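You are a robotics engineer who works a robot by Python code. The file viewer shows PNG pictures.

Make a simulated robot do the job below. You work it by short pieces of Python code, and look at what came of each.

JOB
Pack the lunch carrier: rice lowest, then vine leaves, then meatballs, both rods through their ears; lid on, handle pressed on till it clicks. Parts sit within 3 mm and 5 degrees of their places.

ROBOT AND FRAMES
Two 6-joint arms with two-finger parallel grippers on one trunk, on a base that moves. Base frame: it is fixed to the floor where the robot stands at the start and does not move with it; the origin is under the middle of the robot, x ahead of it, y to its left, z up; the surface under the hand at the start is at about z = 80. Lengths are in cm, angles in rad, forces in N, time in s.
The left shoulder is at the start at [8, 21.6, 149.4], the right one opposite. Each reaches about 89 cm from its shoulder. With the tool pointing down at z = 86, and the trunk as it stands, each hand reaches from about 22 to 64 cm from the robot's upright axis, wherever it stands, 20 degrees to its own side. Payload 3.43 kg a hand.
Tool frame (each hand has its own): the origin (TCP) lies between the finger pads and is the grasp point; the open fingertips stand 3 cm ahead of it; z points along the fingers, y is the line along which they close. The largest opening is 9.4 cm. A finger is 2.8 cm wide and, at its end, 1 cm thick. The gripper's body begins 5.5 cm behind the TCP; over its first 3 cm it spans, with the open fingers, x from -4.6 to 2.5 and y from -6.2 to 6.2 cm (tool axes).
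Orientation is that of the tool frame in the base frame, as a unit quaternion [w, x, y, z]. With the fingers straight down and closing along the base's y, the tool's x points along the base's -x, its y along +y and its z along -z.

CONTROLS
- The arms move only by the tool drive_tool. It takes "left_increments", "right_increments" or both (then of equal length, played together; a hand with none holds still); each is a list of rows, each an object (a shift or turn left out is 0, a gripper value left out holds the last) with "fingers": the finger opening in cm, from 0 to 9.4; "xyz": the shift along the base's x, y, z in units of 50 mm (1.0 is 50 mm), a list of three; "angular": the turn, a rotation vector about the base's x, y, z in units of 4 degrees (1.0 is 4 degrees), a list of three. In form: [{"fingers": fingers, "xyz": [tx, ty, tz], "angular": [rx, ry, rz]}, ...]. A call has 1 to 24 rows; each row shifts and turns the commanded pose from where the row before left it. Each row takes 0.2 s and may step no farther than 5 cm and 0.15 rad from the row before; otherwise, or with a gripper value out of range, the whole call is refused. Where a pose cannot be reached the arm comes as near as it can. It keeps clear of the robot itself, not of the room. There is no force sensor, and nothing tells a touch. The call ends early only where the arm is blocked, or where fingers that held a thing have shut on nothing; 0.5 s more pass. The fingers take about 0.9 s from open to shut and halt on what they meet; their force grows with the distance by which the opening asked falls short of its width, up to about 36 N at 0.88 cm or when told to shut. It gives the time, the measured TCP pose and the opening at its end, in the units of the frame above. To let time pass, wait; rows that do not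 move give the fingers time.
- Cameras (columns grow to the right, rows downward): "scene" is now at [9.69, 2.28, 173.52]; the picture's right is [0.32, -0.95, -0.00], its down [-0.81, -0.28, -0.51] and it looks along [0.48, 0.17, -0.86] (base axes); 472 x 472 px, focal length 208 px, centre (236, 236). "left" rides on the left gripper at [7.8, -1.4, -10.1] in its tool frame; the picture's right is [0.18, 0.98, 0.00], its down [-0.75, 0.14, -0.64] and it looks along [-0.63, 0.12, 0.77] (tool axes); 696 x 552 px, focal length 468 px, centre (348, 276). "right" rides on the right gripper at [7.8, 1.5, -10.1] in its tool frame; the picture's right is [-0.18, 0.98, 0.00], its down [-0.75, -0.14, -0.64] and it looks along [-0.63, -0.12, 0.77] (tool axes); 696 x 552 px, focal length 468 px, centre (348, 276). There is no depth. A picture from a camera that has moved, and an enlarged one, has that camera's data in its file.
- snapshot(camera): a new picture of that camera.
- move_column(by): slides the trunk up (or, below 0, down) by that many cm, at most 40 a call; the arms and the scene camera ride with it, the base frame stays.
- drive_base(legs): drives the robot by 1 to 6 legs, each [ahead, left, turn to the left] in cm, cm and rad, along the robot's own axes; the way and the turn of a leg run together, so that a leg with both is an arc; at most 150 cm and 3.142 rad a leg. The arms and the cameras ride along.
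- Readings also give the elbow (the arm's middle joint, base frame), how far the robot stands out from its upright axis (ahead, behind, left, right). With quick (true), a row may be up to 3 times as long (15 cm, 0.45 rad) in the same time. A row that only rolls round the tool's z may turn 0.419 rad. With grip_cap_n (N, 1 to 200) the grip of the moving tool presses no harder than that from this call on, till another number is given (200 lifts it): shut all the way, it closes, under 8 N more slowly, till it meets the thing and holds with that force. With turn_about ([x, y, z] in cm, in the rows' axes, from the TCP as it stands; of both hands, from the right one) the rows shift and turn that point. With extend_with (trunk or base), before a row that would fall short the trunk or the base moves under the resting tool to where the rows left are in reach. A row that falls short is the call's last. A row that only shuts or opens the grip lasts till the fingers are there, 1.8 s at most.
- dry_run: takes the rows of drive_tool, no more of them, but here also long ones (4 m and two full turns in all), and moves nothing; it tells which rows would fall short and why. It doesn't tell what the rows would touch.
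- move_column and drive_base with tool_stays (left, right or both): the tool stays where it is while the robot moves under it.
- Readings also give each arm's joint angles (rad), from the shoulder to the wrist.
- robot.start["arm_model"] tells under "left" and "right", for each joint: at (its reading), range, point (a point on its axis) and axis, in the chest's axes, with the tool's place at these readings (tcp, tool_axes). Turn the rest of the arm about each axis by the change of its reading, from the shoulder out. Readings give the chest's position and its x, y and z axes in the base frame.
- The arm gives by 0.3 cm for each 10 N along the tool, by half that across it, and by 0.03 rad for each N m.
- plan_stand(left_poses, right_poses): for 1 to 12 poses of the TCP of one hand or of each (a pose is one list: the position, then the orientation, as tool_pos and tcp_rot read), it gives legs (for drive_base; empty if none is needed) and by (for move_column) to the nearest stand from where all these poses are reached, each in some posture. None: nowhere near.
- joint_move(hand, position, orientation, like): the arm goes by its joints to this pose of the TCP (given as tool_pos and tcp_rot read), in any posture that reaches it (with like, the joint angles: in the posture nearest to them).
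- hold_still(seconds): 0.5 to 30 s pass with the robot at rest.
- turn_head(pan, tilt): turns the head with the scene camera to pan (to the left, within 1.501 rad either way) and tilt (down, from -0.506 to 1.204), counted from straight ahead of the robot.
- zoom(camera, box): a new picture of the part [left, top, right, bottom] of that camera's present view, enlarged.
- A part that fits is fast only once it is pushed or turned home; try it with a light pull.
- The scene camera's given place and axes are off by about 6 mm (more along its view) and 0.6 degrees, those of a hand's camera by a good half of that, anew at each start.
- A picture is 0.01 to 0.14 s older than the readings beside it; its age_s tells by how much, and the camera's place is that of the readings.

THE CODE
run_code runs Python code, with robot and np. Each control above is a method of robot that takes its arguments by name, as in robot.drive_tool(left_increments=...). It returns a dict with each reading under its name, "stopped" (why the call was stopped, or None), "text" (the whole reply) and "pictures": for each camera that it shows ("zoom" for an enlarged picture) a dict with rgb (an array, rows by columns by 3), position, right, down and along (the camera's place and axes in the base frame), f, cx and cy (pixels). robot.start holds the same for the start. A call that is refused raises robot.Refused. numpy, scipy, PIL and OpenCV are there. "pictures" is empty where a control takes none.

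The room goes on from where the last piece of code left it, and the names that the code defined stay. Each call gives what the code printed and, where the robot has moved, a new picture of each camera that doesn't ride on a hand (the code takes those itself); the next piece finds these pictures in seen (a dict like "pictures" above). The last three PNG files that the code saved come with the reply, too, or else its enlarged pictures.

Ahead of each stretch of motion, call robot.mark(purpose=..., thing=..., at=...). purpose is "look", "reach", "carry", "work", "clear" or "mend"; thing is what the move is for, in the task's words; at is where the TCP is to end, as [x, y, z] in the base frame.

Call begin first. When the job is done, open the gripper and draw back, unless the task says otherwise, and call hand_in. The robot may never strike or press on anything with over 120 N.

Request:
begin()

```text
The code runs in /workdir/runs/start0.
t: 0.0
left_tool_pos: [46.58, 42.07, 104.5]
left_tcp_rot: [0.0, 0.0, 1.0, 0.0]
left_width: 9.41
left_joint angles: [0.489, 0.265, 0.0, 1.73, 0.0, -1.993, -0.489]
left_elbow: [19.79, 27.79, 115.42]
right_tool_pos: [55.06, -42.41, 104.46]
right_tcp_rot: [0.001, -0.001, 1.0, -0.001]
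right_width: 9.41
right_joint angles: [0.414, 0.478, 0.0, 1.398, 0.0, -1.876, -0.414]
right_elbow: [26.15, -29.83, 118.9]
trunk travel left (down, up): [-82.5, 1.5]
robot x, y, heading: [0.07, -0.19, 0.003]
stands out: [60.1, 33.2, 48.2, 48.5]
chest position: [-0.01, 0.04, 149.37]
chest axes: [[1.0, 0.0, -0.0002], [0.0, 1.0, 0.0], [0.0002, 0.0, 1.0]]
head pan, tilt: [0.33, 1.037]
at 0 s; pictures: scene
```

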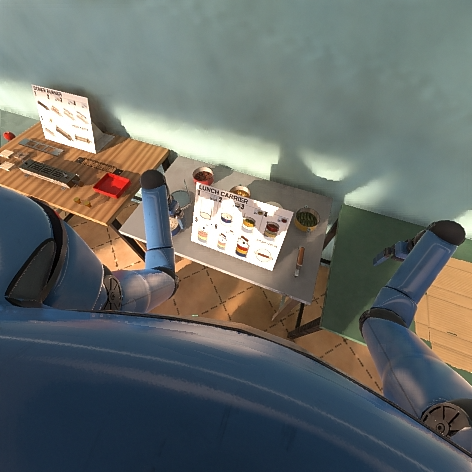

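```python
from PIL import Image
print(robot.start.keys())
print(robot.start['arm_model'])
def sv(p,name):
    Image.fromarray(np.asarray(p['rgb']).astype(np.uint8)).save(name)
r=robot.zoom(camera='scene',box=[130,130,350,330]); print(r['text']); sv(r['pictures']['zoom'],'a.png'); z0=r['pictures']['zoom']
r=robot.zoom(camera='scene',box=[185,175,295,280]); sv(r['pictures']['zoom'],'b.png')
r=robot.snapshot(camera='left'); sv(r['pictures']['left'],'c.png'); l0=r['pictures']['left']
```

```text
dict_keys(['stopped', 'text', 't', 'left_tool_pos', 'left_tcp_rot', 'left_width', 'left_joint angles', 'left_elbow', 'right_tool_pos', 'right_tcp_rot', 'right_width', 'right_joint angles', 'right_elbow', 'trunk travel left (down, up)', 'robot x, y, heading', 'stands out', 'chest position', 'chest axes', 'head pan, tilt', 'pictures', 'arm_model'])
{'left': {'at': [0.48904, 0.26442, 0.0, 1.72892, 0.0, -1.99334, -0.48904], 'range': [[-1.8675, 1.8675], [-1.15192, 2.16421], [0.0, 0.0], [0.03491, 2.56563], [-2.86234, 2.86234], [-2.00713, 2.00713], [-3.00197, 3.00197]], 'point': [[7.96, 21.56, 10.21], [7.96, 21.56, 0.02], [10.48, 22.9, -10.47], [19.49, 27.69, -33.99], [29.01, 32.76, -33.2], [46.39, 42.01, -24.34], [46.4, 42.01, -31.34]], 'axis': [[-0.0002, 0.0, 1.0], [0.4698, -0.8828, 0.0001], [0.0, 0.0, 0.0], [0.4698, -0.8828, 0.0001], [-0.805, -0.4285, -0.4103], [0.4698, -0.8827, 0.0001], [-0.0003, -0.0001, 1.0]], 'slides': [False, False, False, False, False, False, False], 'tcp': [46.4, 42.02, -44.84], 'tool_axes': [[-1.0, -0.0001, -0.0003], [-0.0001, 1.0, 0.0001], [0.0003, 0.0001, -1.0]]}, 'right': {'at': [0.41452, 0.47909, 0.0, 1.39749, -0.00017, -1.8764, -0.41452], 'range': [[-1.8675, 1.8675], [-1.15192, 2.16421], [0.0, 0.0], [0.03491, 2.56563], [-2.86234, 2.86234], [-2.00713, 2.00713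], [-3.00197, 3.00197]], 'point': [[7.96, -21.56, 10.21], [7.96, -21.56, 0.02], [12.55, -23.58, -9.63], [26.27, -29.61, -30.43], [36.16, -33.96, -30.9], [55.01, -42.26, -24.4], [55.01, -42.26, -31.4]], 'axis': [[0.0002, 0.0, -1.0], [-0.4027, -0.9153, -0.0001], [0.0, 0.0, 0.0], [-0.4027, -0.9153, -0.0001], [0.8728, -0.384, 0.3012], [-0.4027, -0.9153, 0.0], [0.0003, -0.0001, -1.0]], 'slides': [False, False, False, False, False, False, False], 'tcp': [55.01, -42.26, -44.9], 'tool_axes': [[-1.0, 0.0, -0.0003], [0.0, 1.0, -0.0001], [0.0003, -0.0001, -1.0]]}}
2.15 times; it has an f, cx and cy of its own
at 0 s; pictures: a.png, b.png, c.png
```

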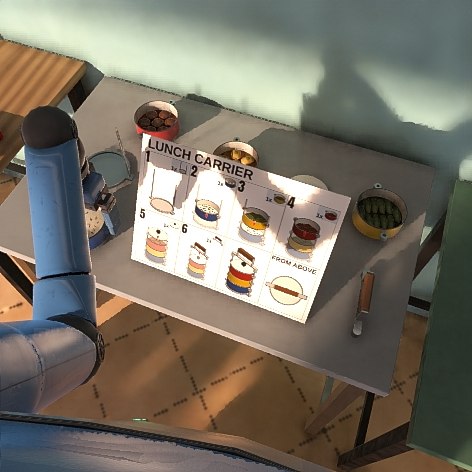

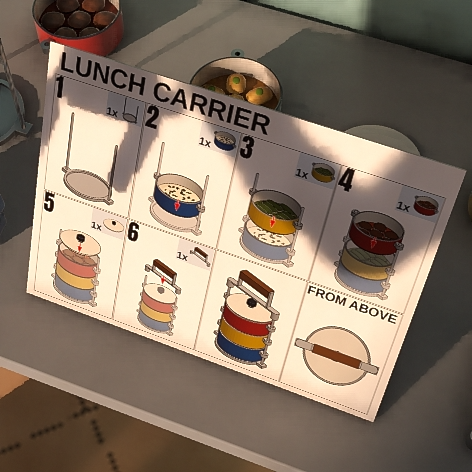

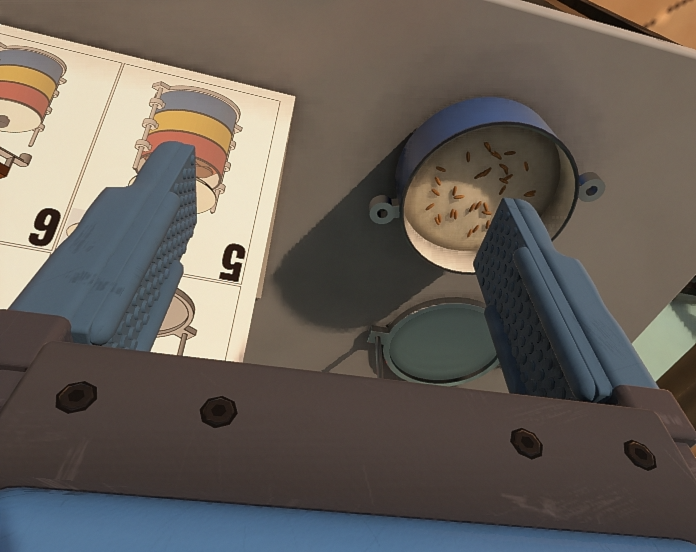

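```python
def zm(box,name,cam='scene',scale=2):
    r=robot.zoom(camera=cam,box=box); p=r['pictures']['zoom']
    im=Image.fromarray(np.asarray(p['rgb']).astype(np.uint8))
    im=im.resize((int(im.width*scale),int(im.height*scale)),Image.LANCZOS); im.save(name)
    return p
za=zm([190,180,250,240],'a.png')
zb=zm([190,215,250,275],'b.png')
zc=zm([230,200,300,270],'c.png')
print({k:v for k,v in za.items() if k!='rgb'})
print({k:v for k,v in l0.items() if k!='rgb'})
```

```text
{'position': array([  9.69,   2.28, 173.52]), 'right': array([ 3.247e-01, -9.458e-01, -1.000e-04]), 'down': array([-0.8141, -0.2795, -0.509 ]), 'along': array([ 0.4814,  0.1653, -0.8608]), 'f': 1633.1, 'cx': 361.9, 'cy': 440.5, 'age_s': 0.084}
{'position': array([ 38.78,  40.56, 114.54]), 'right': array([-1.825e-01,  9.832e-01,  5.000e-04]), 'down': array([0.7546, 0.1397, 0.6412]), 'along': array([ 0.6303,  0.1174, -0.7674]), 'f': 467.8, 'cx': 348.0, 'cy': 276.0, 'age_s': 0.099}
at 0 s; pictures: a.png, b.png, c.png
```

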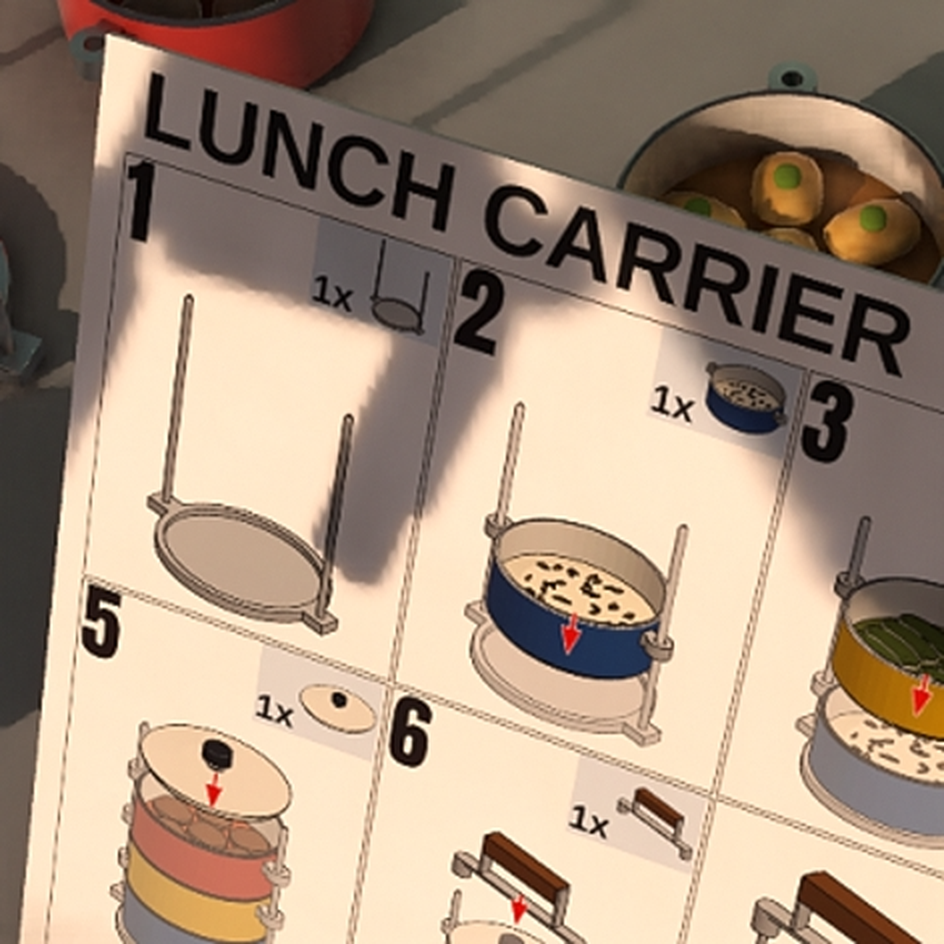

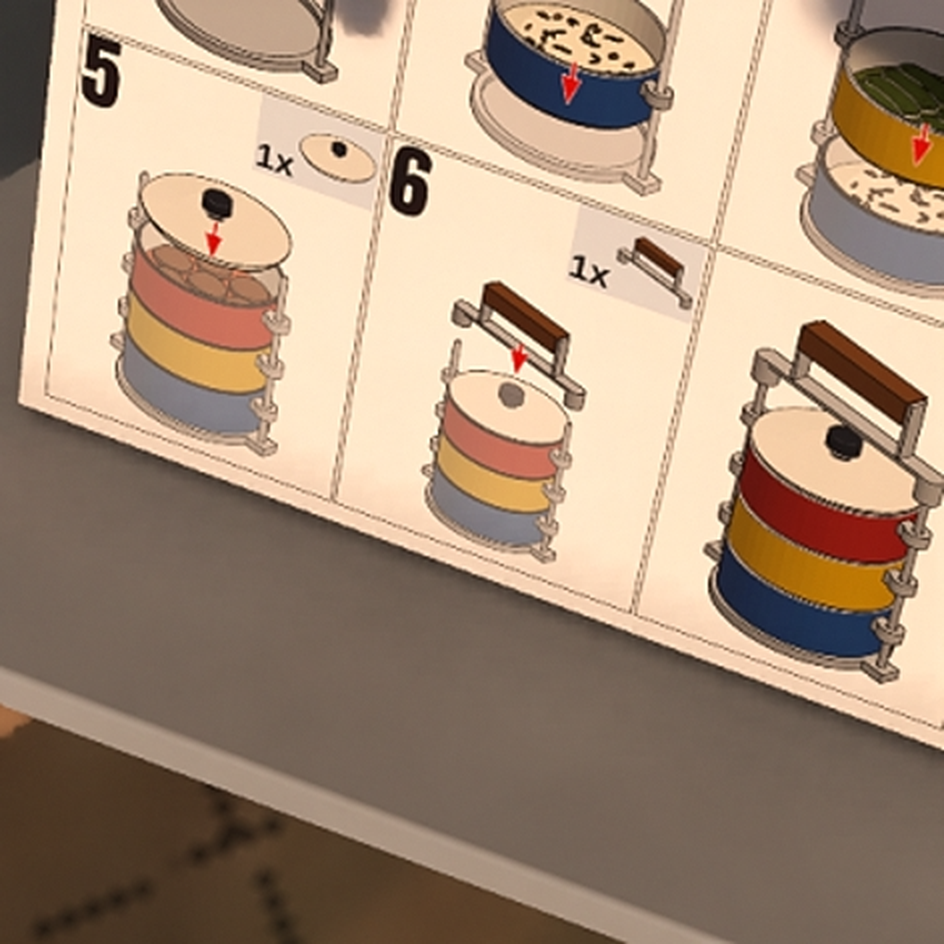

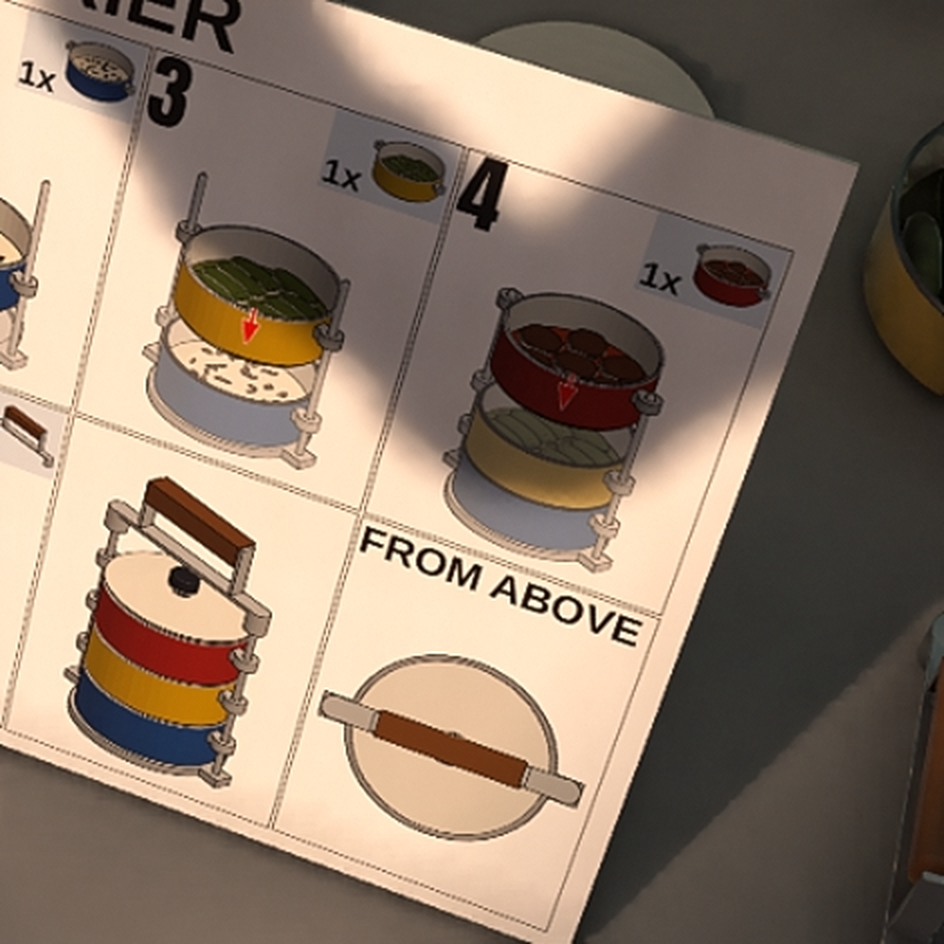

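```python
z1=zm([150,160,230,240],'a.png')
z2=zm([215,165,295,245],'b.png')
z3=zm([265,200,345,280],'c.png')
```

```text
at 0 s; pictures: a.png, b.png, c.png
```

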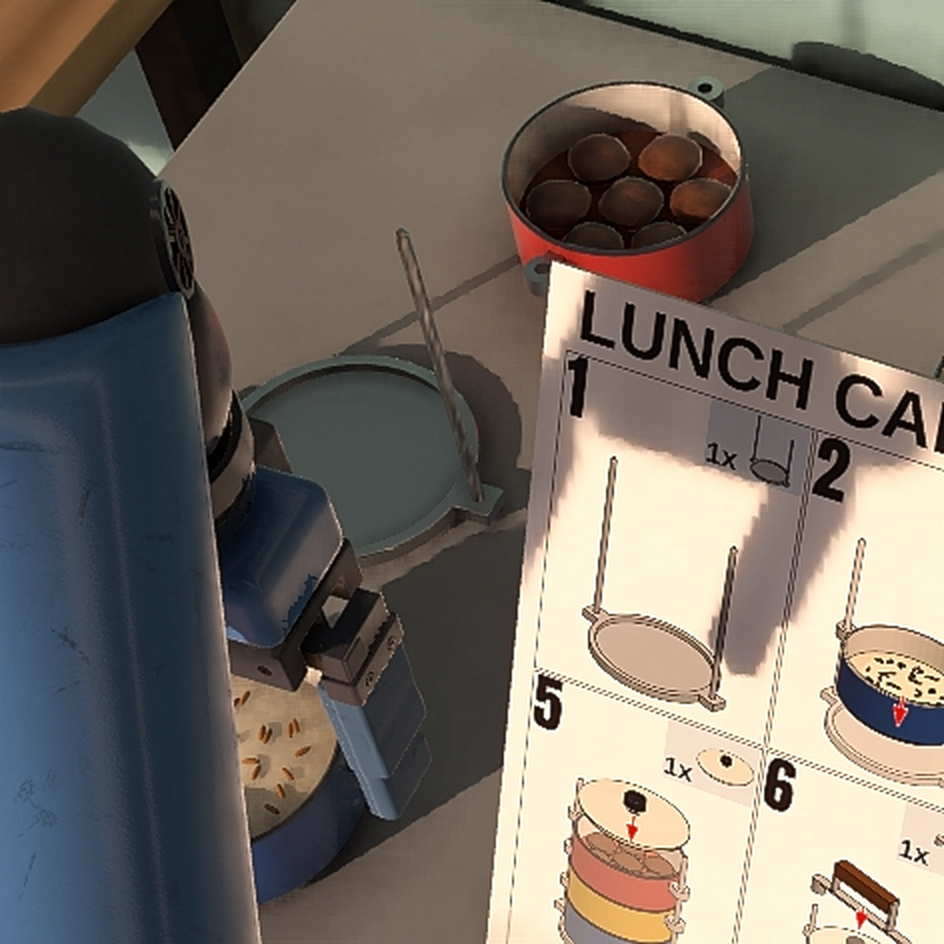

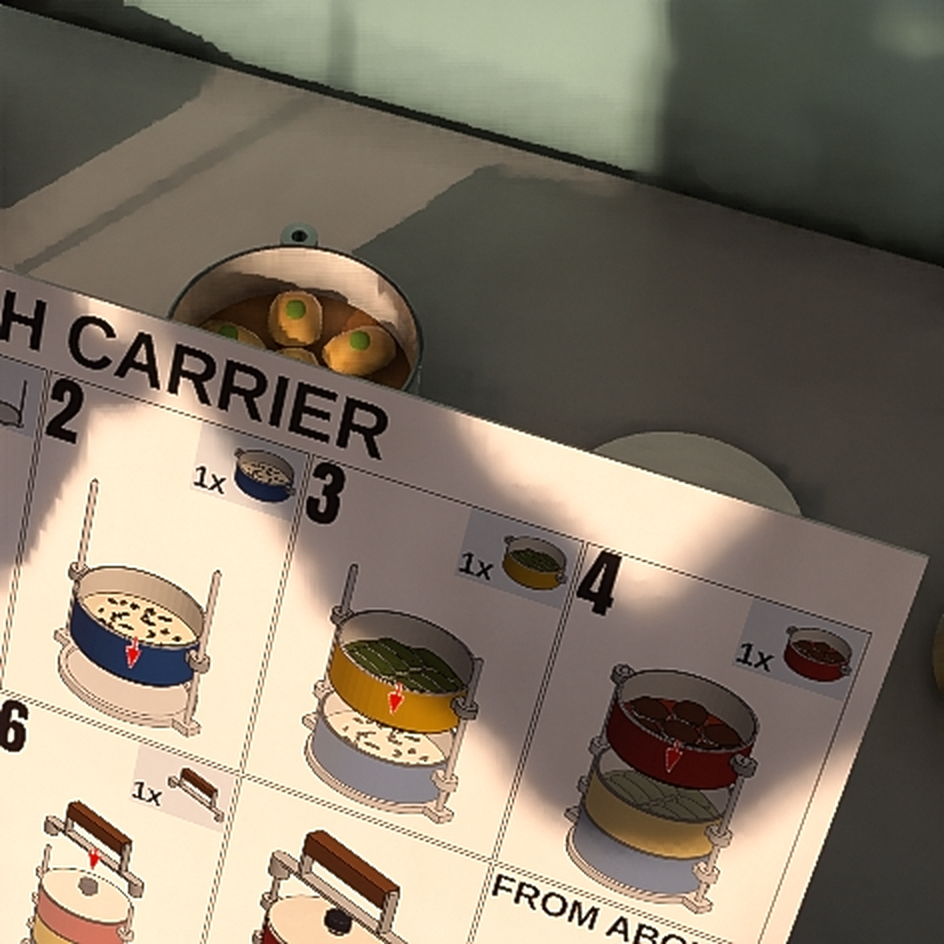

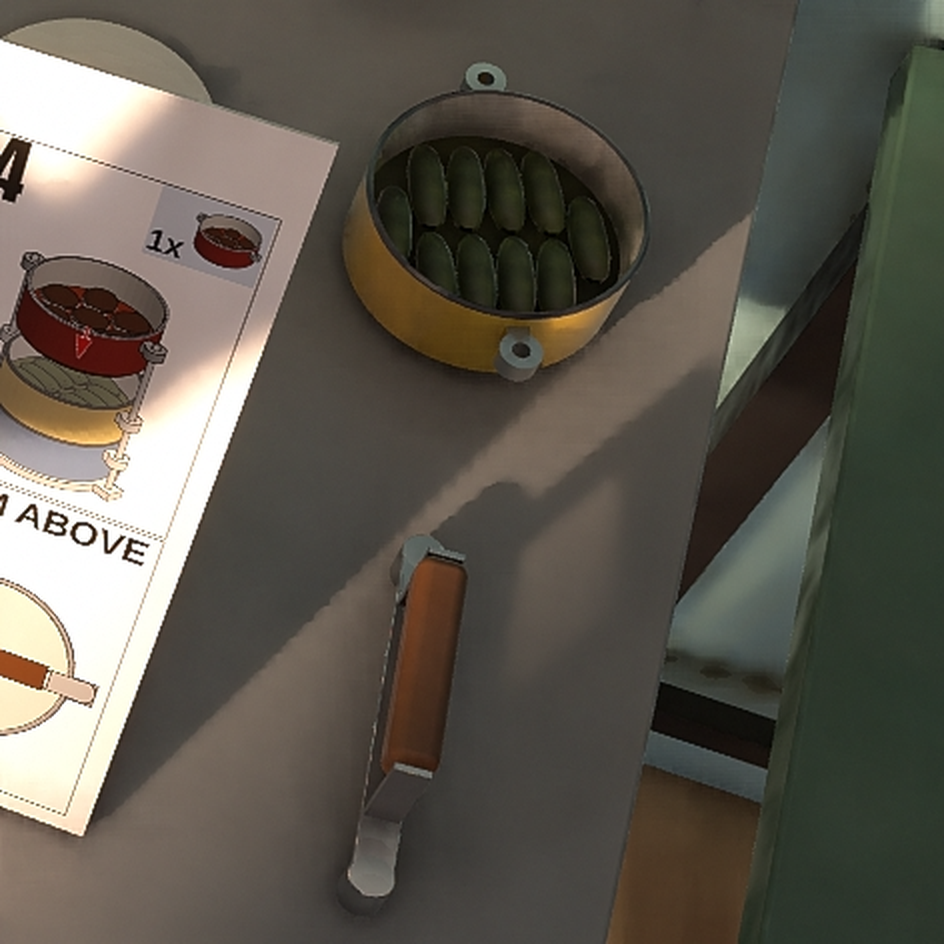

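```python
from scipy.spatial.transform import Rotation as R
import cv2
np.set_printoptions(precision=3,suppress=True)
def ray(p,u,v,s=1):
    u=u/s; v=v/s
    d=np.array(p['along'])+np.array(p['right'])*(u-p['cx'])/p['f']+np.array(p['down'])*(v-p['cy'])/p['f']
    return np.array(p['position'],float), d/np.linalg.norm(d)
def hit(p,u,v,z,s=1):
    o,d=ray(p,u,v,s); return o+d*(z-o[2])/d[2]
def proj(p,X,s=1):
    X=np.asarray(X,float)-np.array(p['position'])
    a=X@np.array(p['along'])
    return np.stack([(X@np.array(p['right']))/a*p['f']+p['cx'],(X@np.array(p['down']))/a*p['f']+p['cy']],-1)*s
def tri(rays):
    A=np.zeros((3,3));b=np.zeros(3)
    for o,d in rays:
        M=np.eye(3)-np.outer(d,d);A+=M;b+=M@o
    X=np.linalg.solve(A,b)
    return X,[round(float(np.linalg.norm(np.cross(X-o,d))),3) for o,d in rays]
print('table corners')
for uv in [(105,76),(441,164),(390,394),(0,249)]: print(hit(z0,*uv,80))
print('card bottom',hit(z0,131,259,80),hit(z0,305,323,80))
print('card corner BL',tri([ray(zb,20,404,2),ray(l0,295,96)]))
print('rod base R',tri([ray(z1,478,498,2),ray(l0,379,337)]))
print('rod top', [hit(z1,402,232,z,2) for z in (95,98,100,102)])
print('red ears',hit(z1,705,88,85,2),hit(z1,541,268,85,2))
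print('yellow ears',hit(z3,485,77,85,2),hit(z3,521,350,85,2))
print('handle',hit(z3,420,550,82,2),hit(z3,370,880,82,2))
print('lid',hit(z2,690,432,81,2))
print('spare',hit(z2,299,236,85,2))
print('rice ears',hit(l0,382,212,85),hit(l0,593,190,85))
print('card top',[hit(z0,142,134,z) for z in (95,100,105)],[hit(z0,350,197,z) for z in (95,100,105)])
r=robot.snapshot(camera='right'); sv(r['pictures']['right'],'a.png'); r0=r['pictures']['right']
l1=zm([350,60,620,300],'b.png','left',1.5)
l2=zm([330,260,530,420],'c.png','left',1.5)
```

```text
table corners
[109.557  77.543  80.   ]
[106.696 -26.492  80.   ]
[ 40.181 -22.409  80.   ]
[43.958 72.688 80.   ]
card bottom [51.787 41.268 80.   ] [49.505 -2.268 80.   ]
card corner BL (array([49.46 , 39.136, 84.928]), [0.144, 0.144])
rod base R (array([72.1  , 50.183, 83.351]), [0.57, 0.57])
rod top [array([77.179, 54.192, 95.   ]), array([74.6  , 52.209, 98.   ]), array([ 72.881,  50.886, 100.   ]), array([ 71.162,  49.564, 102.   ])]
red ears [100.306  50.48   85.   ] [85.777 53.199 85.   ]
yellow ears [ 89.013 -10.562  85.   ] [ 74.688 -14.418  85.   ]
handle [ 65.501 -12.505  82.   ] [ 50.355 -13.202  82.   ]
lid [90.102  7.149 81.   ]
spare [92.487 28.05  85.   ]
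rice ears [56.53  46.424 85.   ] [51.997 60.809 85.   ]
card top [array([77.412, 47.354, 95.   ]), array([ 73.1  ,  44.484, 100.   ]), array([ 68.787,  41.613, 105.   ])] [array([74.899, -3.84 , 95.   ]), array([ 70.746,  -3.45 , 100.   ]), array([ 66.594,  -3.06 , 105.   ])]
at 0 s; pictures: a.png, b.png, c.png
```

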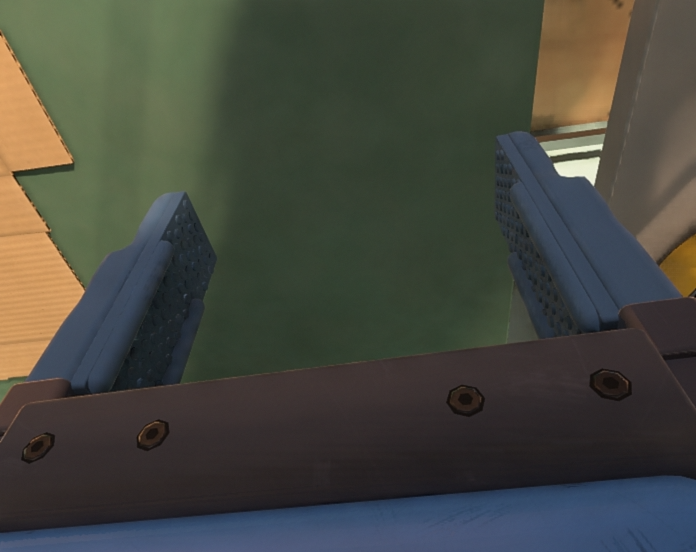

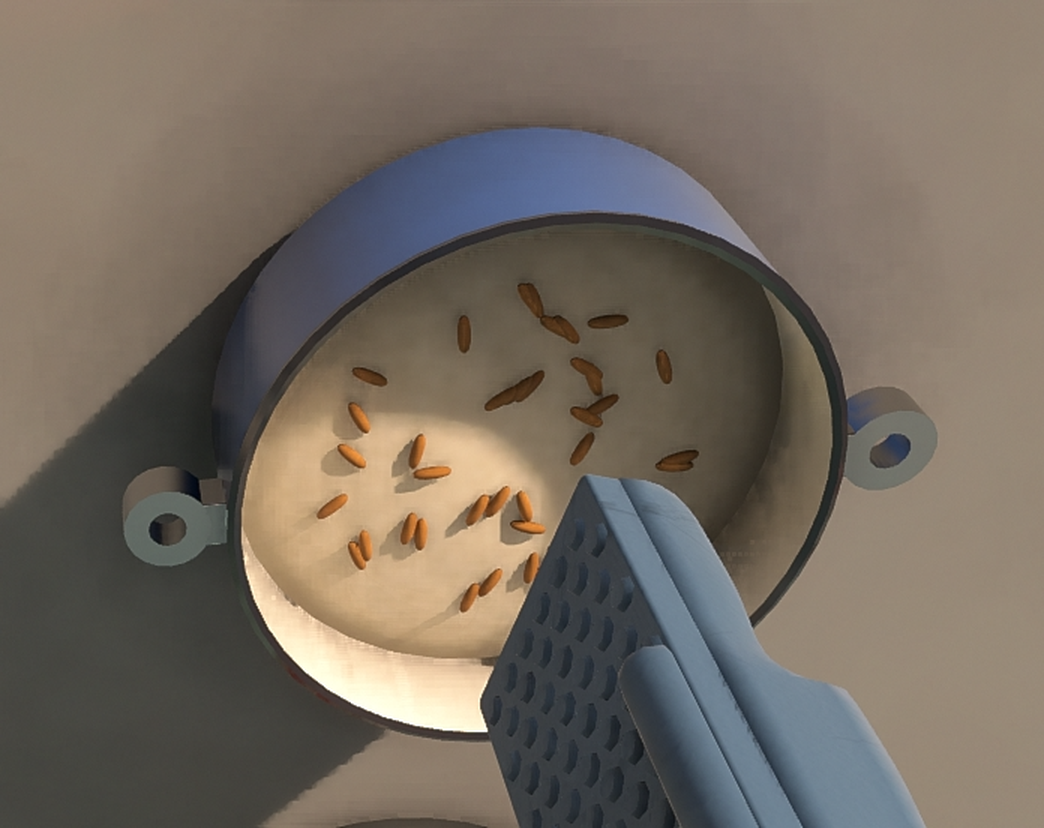

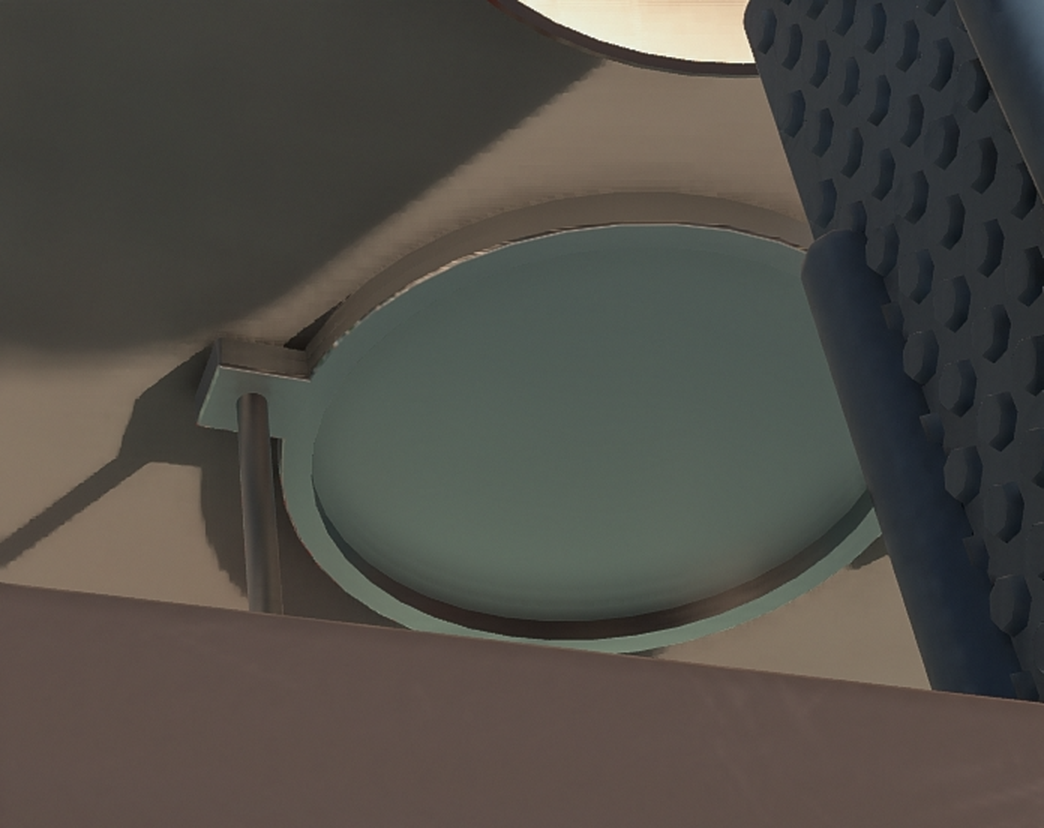

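```python
def Rdown(yaw):  # yaw deg, 0 = start orientation
    return R.from_euler('z',yaw,degrees=True)*R.from_quat([0,1,0,0])
def wq(r):
    q=r.as_quat(); return [float(q[3]),float(q[0]),float(q[1]),float(q[2])]
def rq(q): return R.from_quat([q[1],q[2],q[3],q[0]])
def pose(p,yaw): return [float(a) for a in p]+wq(Rdown(yaw))
for x in (70,80,85,90,95,100,105):
    try:
        r=robot.plan_stand(left_poses=[pose([x,47,89],0)])
        print(x,r['text'])
    except robot.Refused as e: print(x,e)
p=zm([100,200,350,400],'a.png')
p=zm([360,200,472,312],'b.png')
p=zm([172,172,202,202],'c.png')
```

```text
70 legs: [[22.5, 15.0, 0.0]]
by: -10.0
80 legs: [[22.5, 15.0, 0.0]]
by: -20.0
85 legs: [[22.5, 15.0, 0.0], [0.0, 0.0, -0.262]]
by: -20.0
90 legs: [[22.5, 22.5, 0.0], [0.0, 0.0, -0.524]]
by: -20.0
95 legs: [[22.5, 30.0, 0.0], [0.0, 0.0, -1.047]]
by: -20.0
100 legs: [[22.5, 22.5, 0.0], [0.0, 0.0, -0.524]]
by: -30.0
105 legs: [[22.5, 30.0, 0.0], [0.0, 0.0, -1.047]]
by: -30.0
at 0 s; pictures: scene, a.png, b.png, c.png
```

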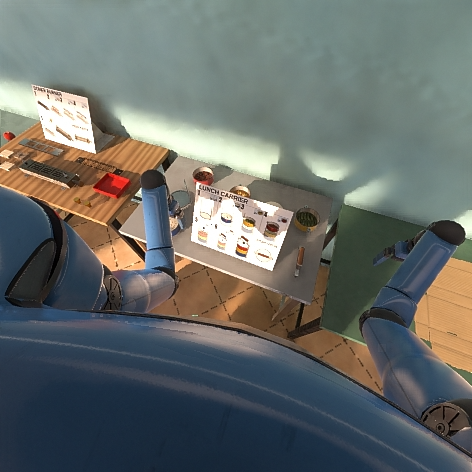

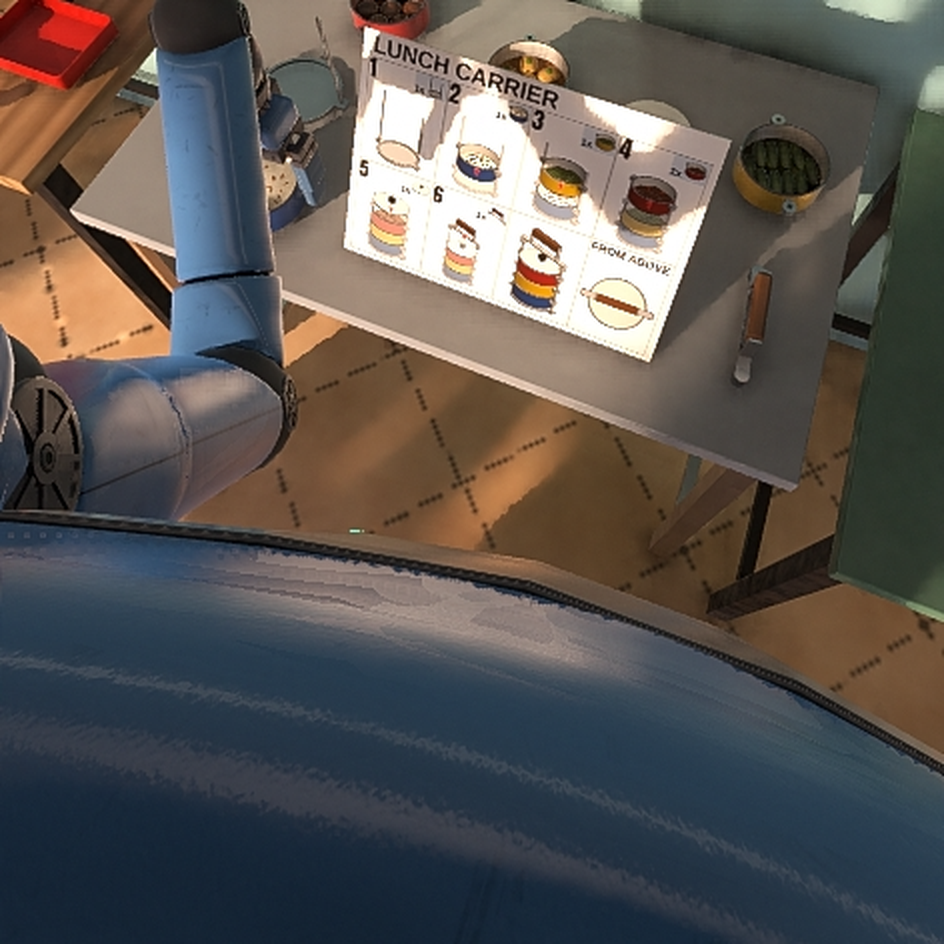

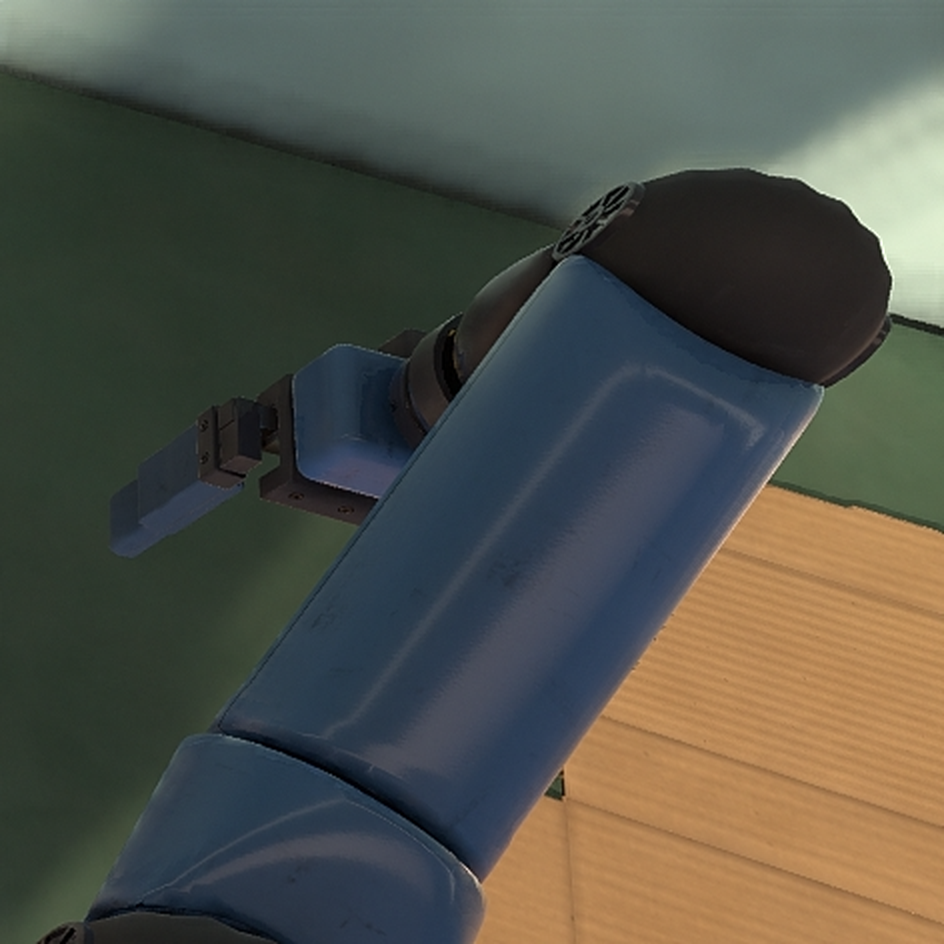

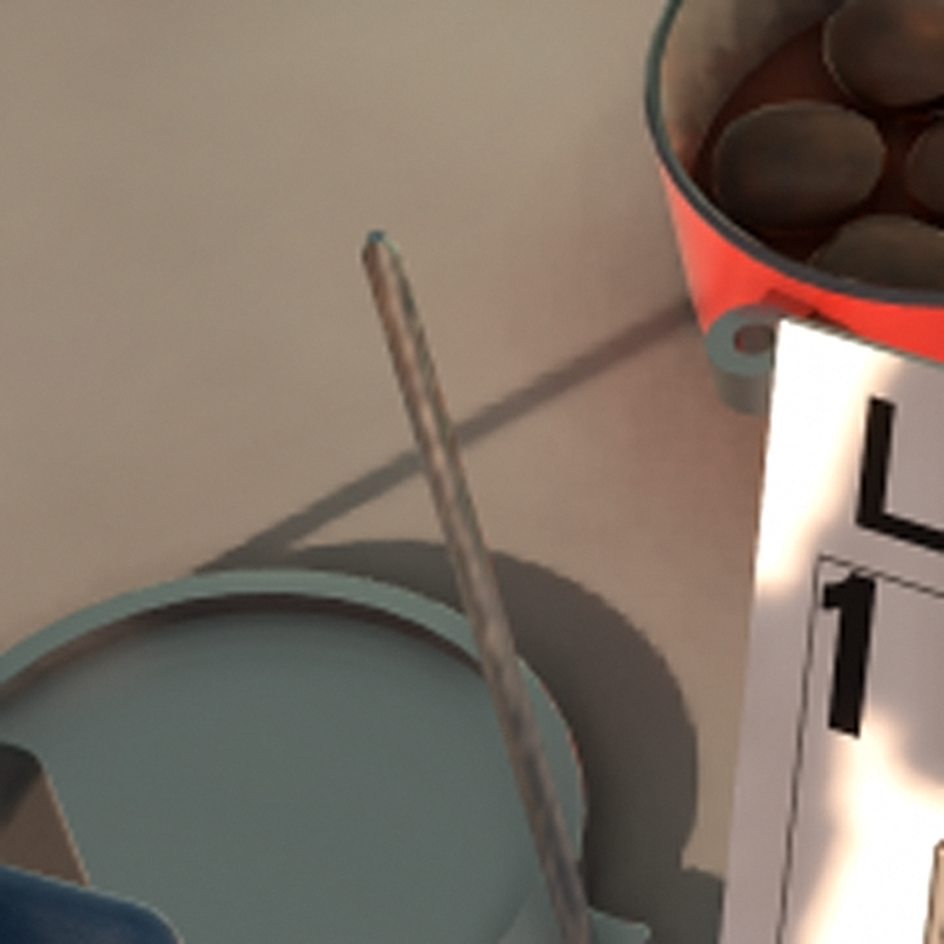

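```python
pa=zm([100,200,350,400],'a.png')
print('leg foot',hit(pa,655,548,0,2),'green leg',hit(pa,712,605,0,2))
for y in (-25,-13,0,10,20,35,50,60,70,85):
  for x in (83,95):
    out=[]
    for h in ('left','right'):
        try:
            r=robot.plan_stand(**{h+'_poses':[pose([x,y,89],0)]})
            out.append(r['text'].replace('\n',' '))
        except robot.Refused as e: out.append(str(e))
    print(x,y,out)
r=robot.plan_stand(left_poses=[pose([48,53,89],-90),pose([68,58,110],-90),pose([68,58,89],-90),pose([91,46,89],0)],right_poses=[pose([80,-6,89],0),pose([68,58,110],90),pose([74,58,105],90),pose([83,7,86],0),pose([58,-13,89],0)])
print(r['text'])
import os; os.remove('a.png')
```

```text
leg foot [ 43.868 -16.992   0.   ] green leg [ 37.13  -30.347   0.   ]
83 -25 ['legs: [[15.0, 7.5, 0.0], [0.0, 0.0, -1.571]] by: -20.0', 'legs: [[22.5, 15.0, 0.0], [0.0, 0.0, 0.262]] by: -20.0']
95 -25 ['legs: None by: None', 'legs: [[22.5, 15.0, 0.0], [0.0, 0.0, 0.262]] by: -30.0']
83 -13 ['legs: [[15.0, 7.5, 0.0], [0.0, 0.0, -1.047]] by: -20.0', 'legs: [[15.0, 7.5, 0.0], [0.0, 0.0, 0.524]] by: -20.0']
95 -13 ['legs: [[22.5, 15.0, 0.0], [0.0, 0.0, -1.571]] by: -20.0', 'legs: [[22.5, 15.0, 0.0], [0.0, 0.0, 0.524]] by: -20.0']
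83 0 ['legs: [[22.5, 15.0, 0.0], [0.0, 0.0, -0.524]] by: -20.0', 'legs: [[15.0, 7.5, 0.0], [0.0, 0.0, 0.524]] by: -20.0']
95 0 ['legs: [[22.5, 15.0, 0.0], [0.0, 0.0, -1.047]] by: -20.0', 'legs: [[22.5, 15.0, 0.0], [0.0, 0.0, 1.047]] by: -20.0']
83 10 ['legs: [[15.0, 7.5, 0.0], [0.0, 0.0, -0.524]] by: -20.0', 'legs: [[22.5, 15.0, 0.0], [0.0, 0.0, 0.524]] by: -10.0']
95 10 ['legs: [[22.5, 15.0, 0.0], [0.0, 0.0, -1.047]] by: -20.0', 'legs: [[22.5, 22.5, 0.0], [0.0, 0.0, 1.047]] by: -20.0']
83 20 ['legs: [[22.5, 15.0, 0.0], [0.0, 0.0, -0.524]] by: -10.0', 'legs: [[30.0, 37.5, 0.0]] by: -10.0']
95 20 ['legs: [[22.5, 30.0, 0.0], [0.0, 0.0, -1.047]] by: -20.0', 'legs: [[22.5, 15.0, 0.0], [0.0, 0.0, 1.047]] by: -20.0']
83 35 ['legs: [[22.5, 15.0, 0.0]] by: -20.0', 'legs: [[22.5, 22.5, 0.0], [0.0, 0.0, 0.524]] by: -20.0']
95 35 ['legs: [[22.5, 22.5, 0.0], [0.0, 0.0, -1.047]] by: -20.0', 'legs: [[22.5, 30.0, 0.0], [0.0, 0.0, 1.047]] by: -20.0']
83 50 ['legs: [[30.0, 37.5, 0.0]] by: -10.0', 'legs: [[22.5, 37.5, 0.0], [0.0, 0.0, 0.524]] by: -20.0']
95 50 ['legs: [[22.5, 37.5, 0.0], [0.0, 0.0, -1.047]] by: -20.0', 'legs: [[22.5, 45.0, 0.0], [0.0, 0.0, 1.047]] by: -20.0']
83 60 ['legs: [[22.5, 22.5, 0.0], [0.0, 0.0, -0.262]] by: -20.0', 'legs: [[22.5, 30.0, 0.0], [0.0, 0.0, 1.047]] by: -20.0']
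95 60 ['legs: [[22.5, 45.0, 0.0], [0.0, 0.0, -1.047]] by: -20.0', 'legs: [[22.5, 45.0, 0.0], [0.0, 0.0, 1.047]] by: -20.0']
83 70 ['legs: [[30.0, 37.5, 0.0]] by: -10.0', 'legs: [[22.5, 37.5, 0.0], [0.0, 0.0, 1.047]] by: -20.0']
95 70 ['legs: [[30.0, 37.5, 0.0]] by: -20.0', 'legs: [[22.5, 45.0, 0.0], [0.0, 0.0, 1.571]] by: -20.0']
83 85 ['legs: [[30.0, 37.5, 0.0]] by: -20.0', 'legs: [[15.0, 60.0, 0.0], [0.0, 0.0, 1.047]] by: -20.0']
95 85 ['legs: [[30.0, 37.5, 0.0]] by: -30.0', 'legs: [[30.0, 120.0, 0.0], [0.0, 0.0, 0.262]] by: -20.0']
legs: None
by: None
at 0 s; pictures: scene, 025_zoom.png
```

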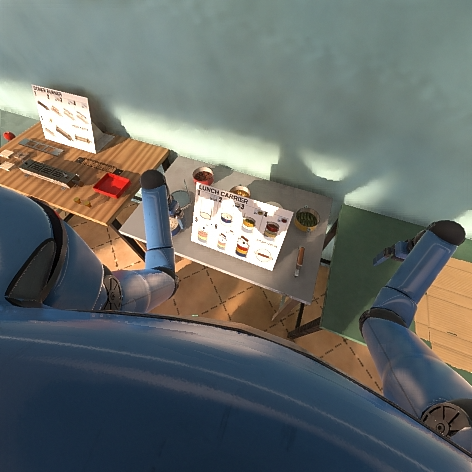

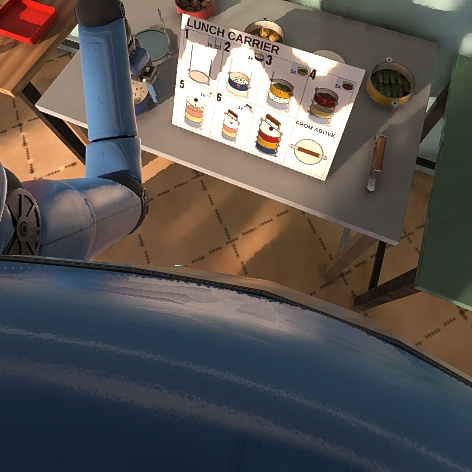

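```python
from scipy.optimize import least_squares
from scipy.ndimage import map_coordinates, gaussian_filter
def circfit(P):
    P=np.array(P)[:,:2]; A=np.c_[2*P,np.ones(len(P))]; s=np.linalg.lstsq(A,(P**2).sum(1),rcond=None)[0]
    r=np.sqrt(s[2]+s[0]**2+s[1]**2); return s[:2],r,np.abs(np.linalg.norm(P-s[:2],axis=1)-r).max()
rim=[(227,510),(245,440),(300,350),(400,268),(500,224),(600,211),(700,228),(780,275),(830,345),(847,420),(835,500),(790,585),(760,622),(460,739),(380,728),(300,685),(245,605)]
bot=[(540,126),(450,138),(380,168),(300,226),(620,140),(690,180),(240,308)]
food=[(780,340),(783,400),(765,465),(720,530),(440,658),(350,640),(280,595),(250,550)]
for zr in (85,86,87):
    c,rr,e=circfit([hit(l1,*q,zr,1.5) for q in rim])
    zb_=least_squares(lambda z:[np.linalg.norm(hit(l1,*q,z[0],1.5)[:2]-c)-rr for q in bot],[80]).x
    zf=least_squares(lambda z:[np.linalg.norm(hit(l1,*q,z[0],1.5)[:2]-c)-rr+0.2 for q in food],[83]).x
    ze=least_squares(lambda z:((hit(l1,166,529,z[0],1.5)+hit(l1,890,451,z[0],1.5))[:2]/2-c),[84]).x[0]
    e1,e2=hit(l1,166,529,ze,1.5),hit(l1,890,451,ze,1.5)
    print(zr,c,rr,e,'bottom',zb_,'food',zf,'ear z',ze,e1,e2,np.linalg.norm(e1-e2))
    print(' hole d',np.linalg.norm(hit(l1,148,529,ze,1.5)-hit(l1,185,529,ze,1.5)),'ear d',np.linalg.norm(hit(l1,166,492,ze,1.5)-hit(l1,166,566,ze,1.5)))
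    zt=zb_[0]+0.9
    ring=[(312,372),(360,318),(450,264),(550,233),(650,223),(750,234),(800,248),(281,470),(300,540),(350,592),(410,628),(600,654),(700,640),(800,600),(870,545)]
    c2,r2,e=circfit([hit(l2,*q,zt,1.5) for q in ring]); rb=hit(l2,252,403,zt,1.5)
    print(' base',c2,r2,e,'rod',rb,2*c2-rb[:2],np.linalg.norm(rb[:2]-c2)*2,'rod d',np.linalg.norm(hit(l2,237,403,zt,1.5)-hit(l2,267,403,zt,1.5)))
print({k:v for k,v in r0.items() if k!='rgb'})
AM=robot.start['arm_model']
def fk(h,q):
    m=AM[h]; Rm=np.eye(3); t=np.zeros(3); pts=[]
    for i in range(7):
        p=np.array(m['point'][i]); a=np.array(m['axis'][i]); pts.append(Rm@p+t)
        if np.linalg.norm(a)<.5: continue
        Ri=R.from_rotvec(a/np.linalg.norm(a)*(q[i]-m['at'][i])).as_matrix()
        t=Rm@(p-Ri@p)+t; Rm=Rm@Ri
    return Rm@np.array(m['tcp'])+t, Rm@np.array(m['tool_axes']).T, np.array(pts)
print(fk('left',robot.start['left_joint angles'])[0],fk('right',robot.start['right_joint angles'])[0])
```

```text
85 [54.737 53.934] 6.4264005560567545 0.05930506244928324 bottom [80.401] food [81.977] ear z 84.25623205110823 [57.094 46.585 84.256] [52.403 61.254 84.256] 15.400852445521979
 hole d 0.8137331734698634 ear d 1.9098700380242652
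 base [74.068 57.732] 6.648230028394038 0.07528617722063924 rod [73.769 50.23  81.301] [74.368 65.235] 15.016783892174885 rod d 0.6035455096057681
86 [54.196 53.481] 6.208851451248048 0.057297443544199744 bottom [81.557] food [83.092] ear z 85.28141037021292 [56.474 46.381 85.281] [51.942 60.553 85.281] 14.879496580904165
 hole d 0.7861863500895859 ear d 1.8452163476844698
 base [72.841 57.135] 6.417077632702044 0.07266855115334714 rod [72.552 49.894 82.457] [73.131 64.377] 14.494665139149456 rod d 0.5825608279900081
87 [53.656 53.028] 5.991302346439113 0.05528982463948129 bottom [82.712] food [84.207] ear z 86.3065887200356 [55.854 46.177 86.307] [51.481 59.853 86.307] 14.358140700664677
 hole d 0.7586395258839026 ear d 1.7805626554073946
 base [71.614 56.538] 6.185925236487812 0.07005092507893274 rod [71.335 49.558 83.612] [71.893 63.519] 13.97254638494235 rod d 0.5615761463267496
{'position': array([ 47.34, -40.83, 114.52]), 'right': array([ 0.185,  0.983, -0.001]), 'down': array([ 0.754, -0.141,  0.641]), 'along': array([ 0.63 , -0.119, -0.767]), 'f': 467.8, 'cx': 348.0, 'cy': 276.0, 'age_s': 0.079}
[ 46.44   42.039 -44.782] [ 54.992 -42.219 -44.94 ]
at 0 s; pictures: none, as the robot has not moved
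```

```python
CMD={'left':[np.array([46.42,42.04,104.53]),Rdown(0)],'right':[np.array([55.02,-42.28,104.47]),Rdown(0)]}
LAST=[robot.start]; STOPS=[]
def mkrows(h,wps,fing=None,step=4.0,astep=0.13,n=None,ease=True):
    # wps: list of (pos,Rot); smooth path through them
    from scipy.interpolate import PchipInterpolator
    from scipy.spatial.transform import Slerp
    P=np.array([CMD[h][0]]+[np.array(w[0],float) for w in wps]); Rs=[CMD[h][1]]+[w[1] for w in wps]
    c=[max(np.linalg.norm(P[i+1]-P[i])/step,(Rs[i+1]*Rs[i].inv()).magnitude()/astep,1e-3) for i in range(len(wps))]
    s=np.r_[0,np.cumsum(c)]; fp=PchipInterpolator(s,P); fr=Slerp(s,R.concatenate(Rs))
    N=n or int(np.ceil(s[-1]))+(1 if ease and s[-1]>1 else 0)
    w=np.ones(N)
    if ease and N>2: w[0]=w[-1]=0.5
    u=np.clip(np.r_[0,np.cumsum(w)]/w.sum()*s[-1],0,s[-1])
    pp=fp(u); rr=fr(u); rows=[]
    for i in range(N):
        row={'xyz':[float(a) for a in (pp[i+1]-pp[i])/5],'angular':[float(a) for a in np.degrees((rr[i+1]*rr[i].inv()).as_rotvec())/4]}
        if fing is not None: row['fingers']=float(fing)
        rows.append(row)
    return rows,pp,rr
def rep(r,hs=('left','right')):
    LAST[0]=r
    print('t',r['t'],'stopped',r['stopped'],'base',r['robot x, y, heading'],'chest',r['chest position'])
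    for h in hs:
        print(' ',h,r[h+'_tool_pos'],'d',np.array(r[h+'_tool_pos'])-CMD[h][0],'drot',np.degrees((rq(r[h+'_tcp_rot'])*CMD[h][1].inv()).as_rotvec()),'w',r[h+'_width'],'q',r[h+'_joint angles'],'el',r[h+'_elbow'])
def go(h,wps,fing=None,dry=False,extra={},**k):
    rows,pp,rr=mkrows(h,wps,fing,**k)
    if dry:
        print(len(rows),robot.dry_run(**{h+'_increments':rows})['text']); return
    r=robot.drive_tool(**{h+'_increments':rows},**extra)
    CMD[h]=[pp[-1],rr[len(pp)-1]]
    rep(r,(h,))
    if r['stopped']: print(r['text'])
    return r
def zoomat(cam,full,pts,pad=10,minw=0):
    uv=proj(full,np.array(pts,float)).reshape(-1,2); H,W=full['rgb'].shape[:2]
    lo=uv.min(0)-pad; hi=uv.max(0)+pad; c=(lo+hi)/2
    w=min(W,max(hi[0]-lo[0],(hi[1]-lo[1])*W/H,minw,W/6)); hh=w*H/W
    x0=np.clip(c[0]-w/2,0,W-w); y0=np.clip(c[1]-hh/2,0,H-hh)
    return robot.zoom(camera=cam,box=[int(x0),int(y0),int(x0+w),int(y0+hh)])['pictures']['zoom']
def ringpts(c,r,z,n=12): 
    a=np.linspace(0,2*np.pi,n,endpoint=False); return np.c_[c[0]+r*np.cos(a),c[1]+r*np.sin(a),np.full(n,z)]
def stop(cam,tag,rois={}):
    full=robot.snapshot(camera=cam)['pictures'][cam]
    S=dict(cam=cam,tag=tag,full=full,rd={k:v for k,v in LAST[0].items() if k!='pictures'},cmd={h:(CMD[h][0].copy(),CMD[h][1]) for h in CMD})
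    for k,pts in rois.items(): S[k]=zoomat(cam,full,pts)
    STOPS.append(S); return S
def show(p,name,s=1.5,pts=None):
    im=np.asarray(p['rgb']).astype(np.uint8); im=cv2.resize(im,None,fx=s,fy=s,interpolation=cv2.INTER_CUBIC)
    if pts is not None:
        for u,v in np.array(pts).reshape(-1,2)*s:
            if abs(u)<5000 and abs(v)<5000: cv2.circle(im,(int((u-.5)*16),int((v-.5)*16)),20,(0,255,0),-1,cv2.LINE_AA,4)
    Image.fromarray(im).save(name)
ROI={'rice':np.r_[ringpts((54.7,53.9),8.5,85),ringpts((54.7,53.9),6.5,80)],'base':ringpts((74,57.7),9,81)}
S0=stop('left','start',ROI)
SC0=stop('scene','start',{'a':[[72,50,80],[73,51,101],[100,50,85],[80,62,80]],'yel':ringpts((82,-12.5),9,84),'han':[[68,-12,80],[48,-13,80],[58,-13,89]],'cardL':[[51,41,80],[67,41,107]],'cardR':[[49,-3,80],[66,-3,107]]})
robot.mark(purpose='reach',thing='rice tin',at=[60.7,55.8,85.7])
r=go('left',[([51.5,46.8,103.2],Rdown(42))])
print(r['text'], r['pictures'].keys())
S1=stop('left','way1',ROI)
show(S1['full'],'a.png'); show(S1['base'],'b.png')
```

```text
t 1.9 stopped None base [0.07, -0.19, 0.003] chest [-0.02, 0.03, 149.37]
  left [51.55, 46.76, 103.3] d [ 0.05 -0.04  0.1 ] drot [-0.082  0.214 -0.271] w 9.41 q [0.525, 0.443, 0.0, 1.417, 0.002, -1.864, 0.204] el [24.32, 30.84, 118.09]
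t: 1.9
left_tool_pos: [51.55, 46.76, 103.3]
left_tcp_rot: [-0.002, -0.356, 0.934, 0.0]
left_width: 9.41
left_joint angles: [0.525, 0.443, 0.0, 1.417, 0.002, -1.864, 0.204]
left_elbow: [24.32, 30.84, 118.09]
right_tool_pos: [55.09, -42.41, 104.42]
right_tcp_rot: [0.001, -0.001, 1.0, -0.001]
right_width: 9.41
right_joint angles: [0.414, 0.48, 0.0, 1.395, 0.0, -1.874, -0.414]
right_elbow: [26.15, -29.83, 118.9]
left joints allow a turn about the tool's z of: [3.142, -2.793]
trunk travel left (down, up): [-82.5, 1.5]
robot x, y, heading: [0.07, -0.19, 0.003]
stands out: [60.1, 33.2, 52.4, 48.5]
chest position: [-0.02, 0.03, 149.37]
chest axes: [[1.0, 0.0, -0.0002], [0.0, 1.0, 0.0], [0.0002, 0.0, 1.0]]
head pan, tilt: [0.33, 1.037] dict_keys([])
at 2 s; pictures: scene, a.png, b.png
```

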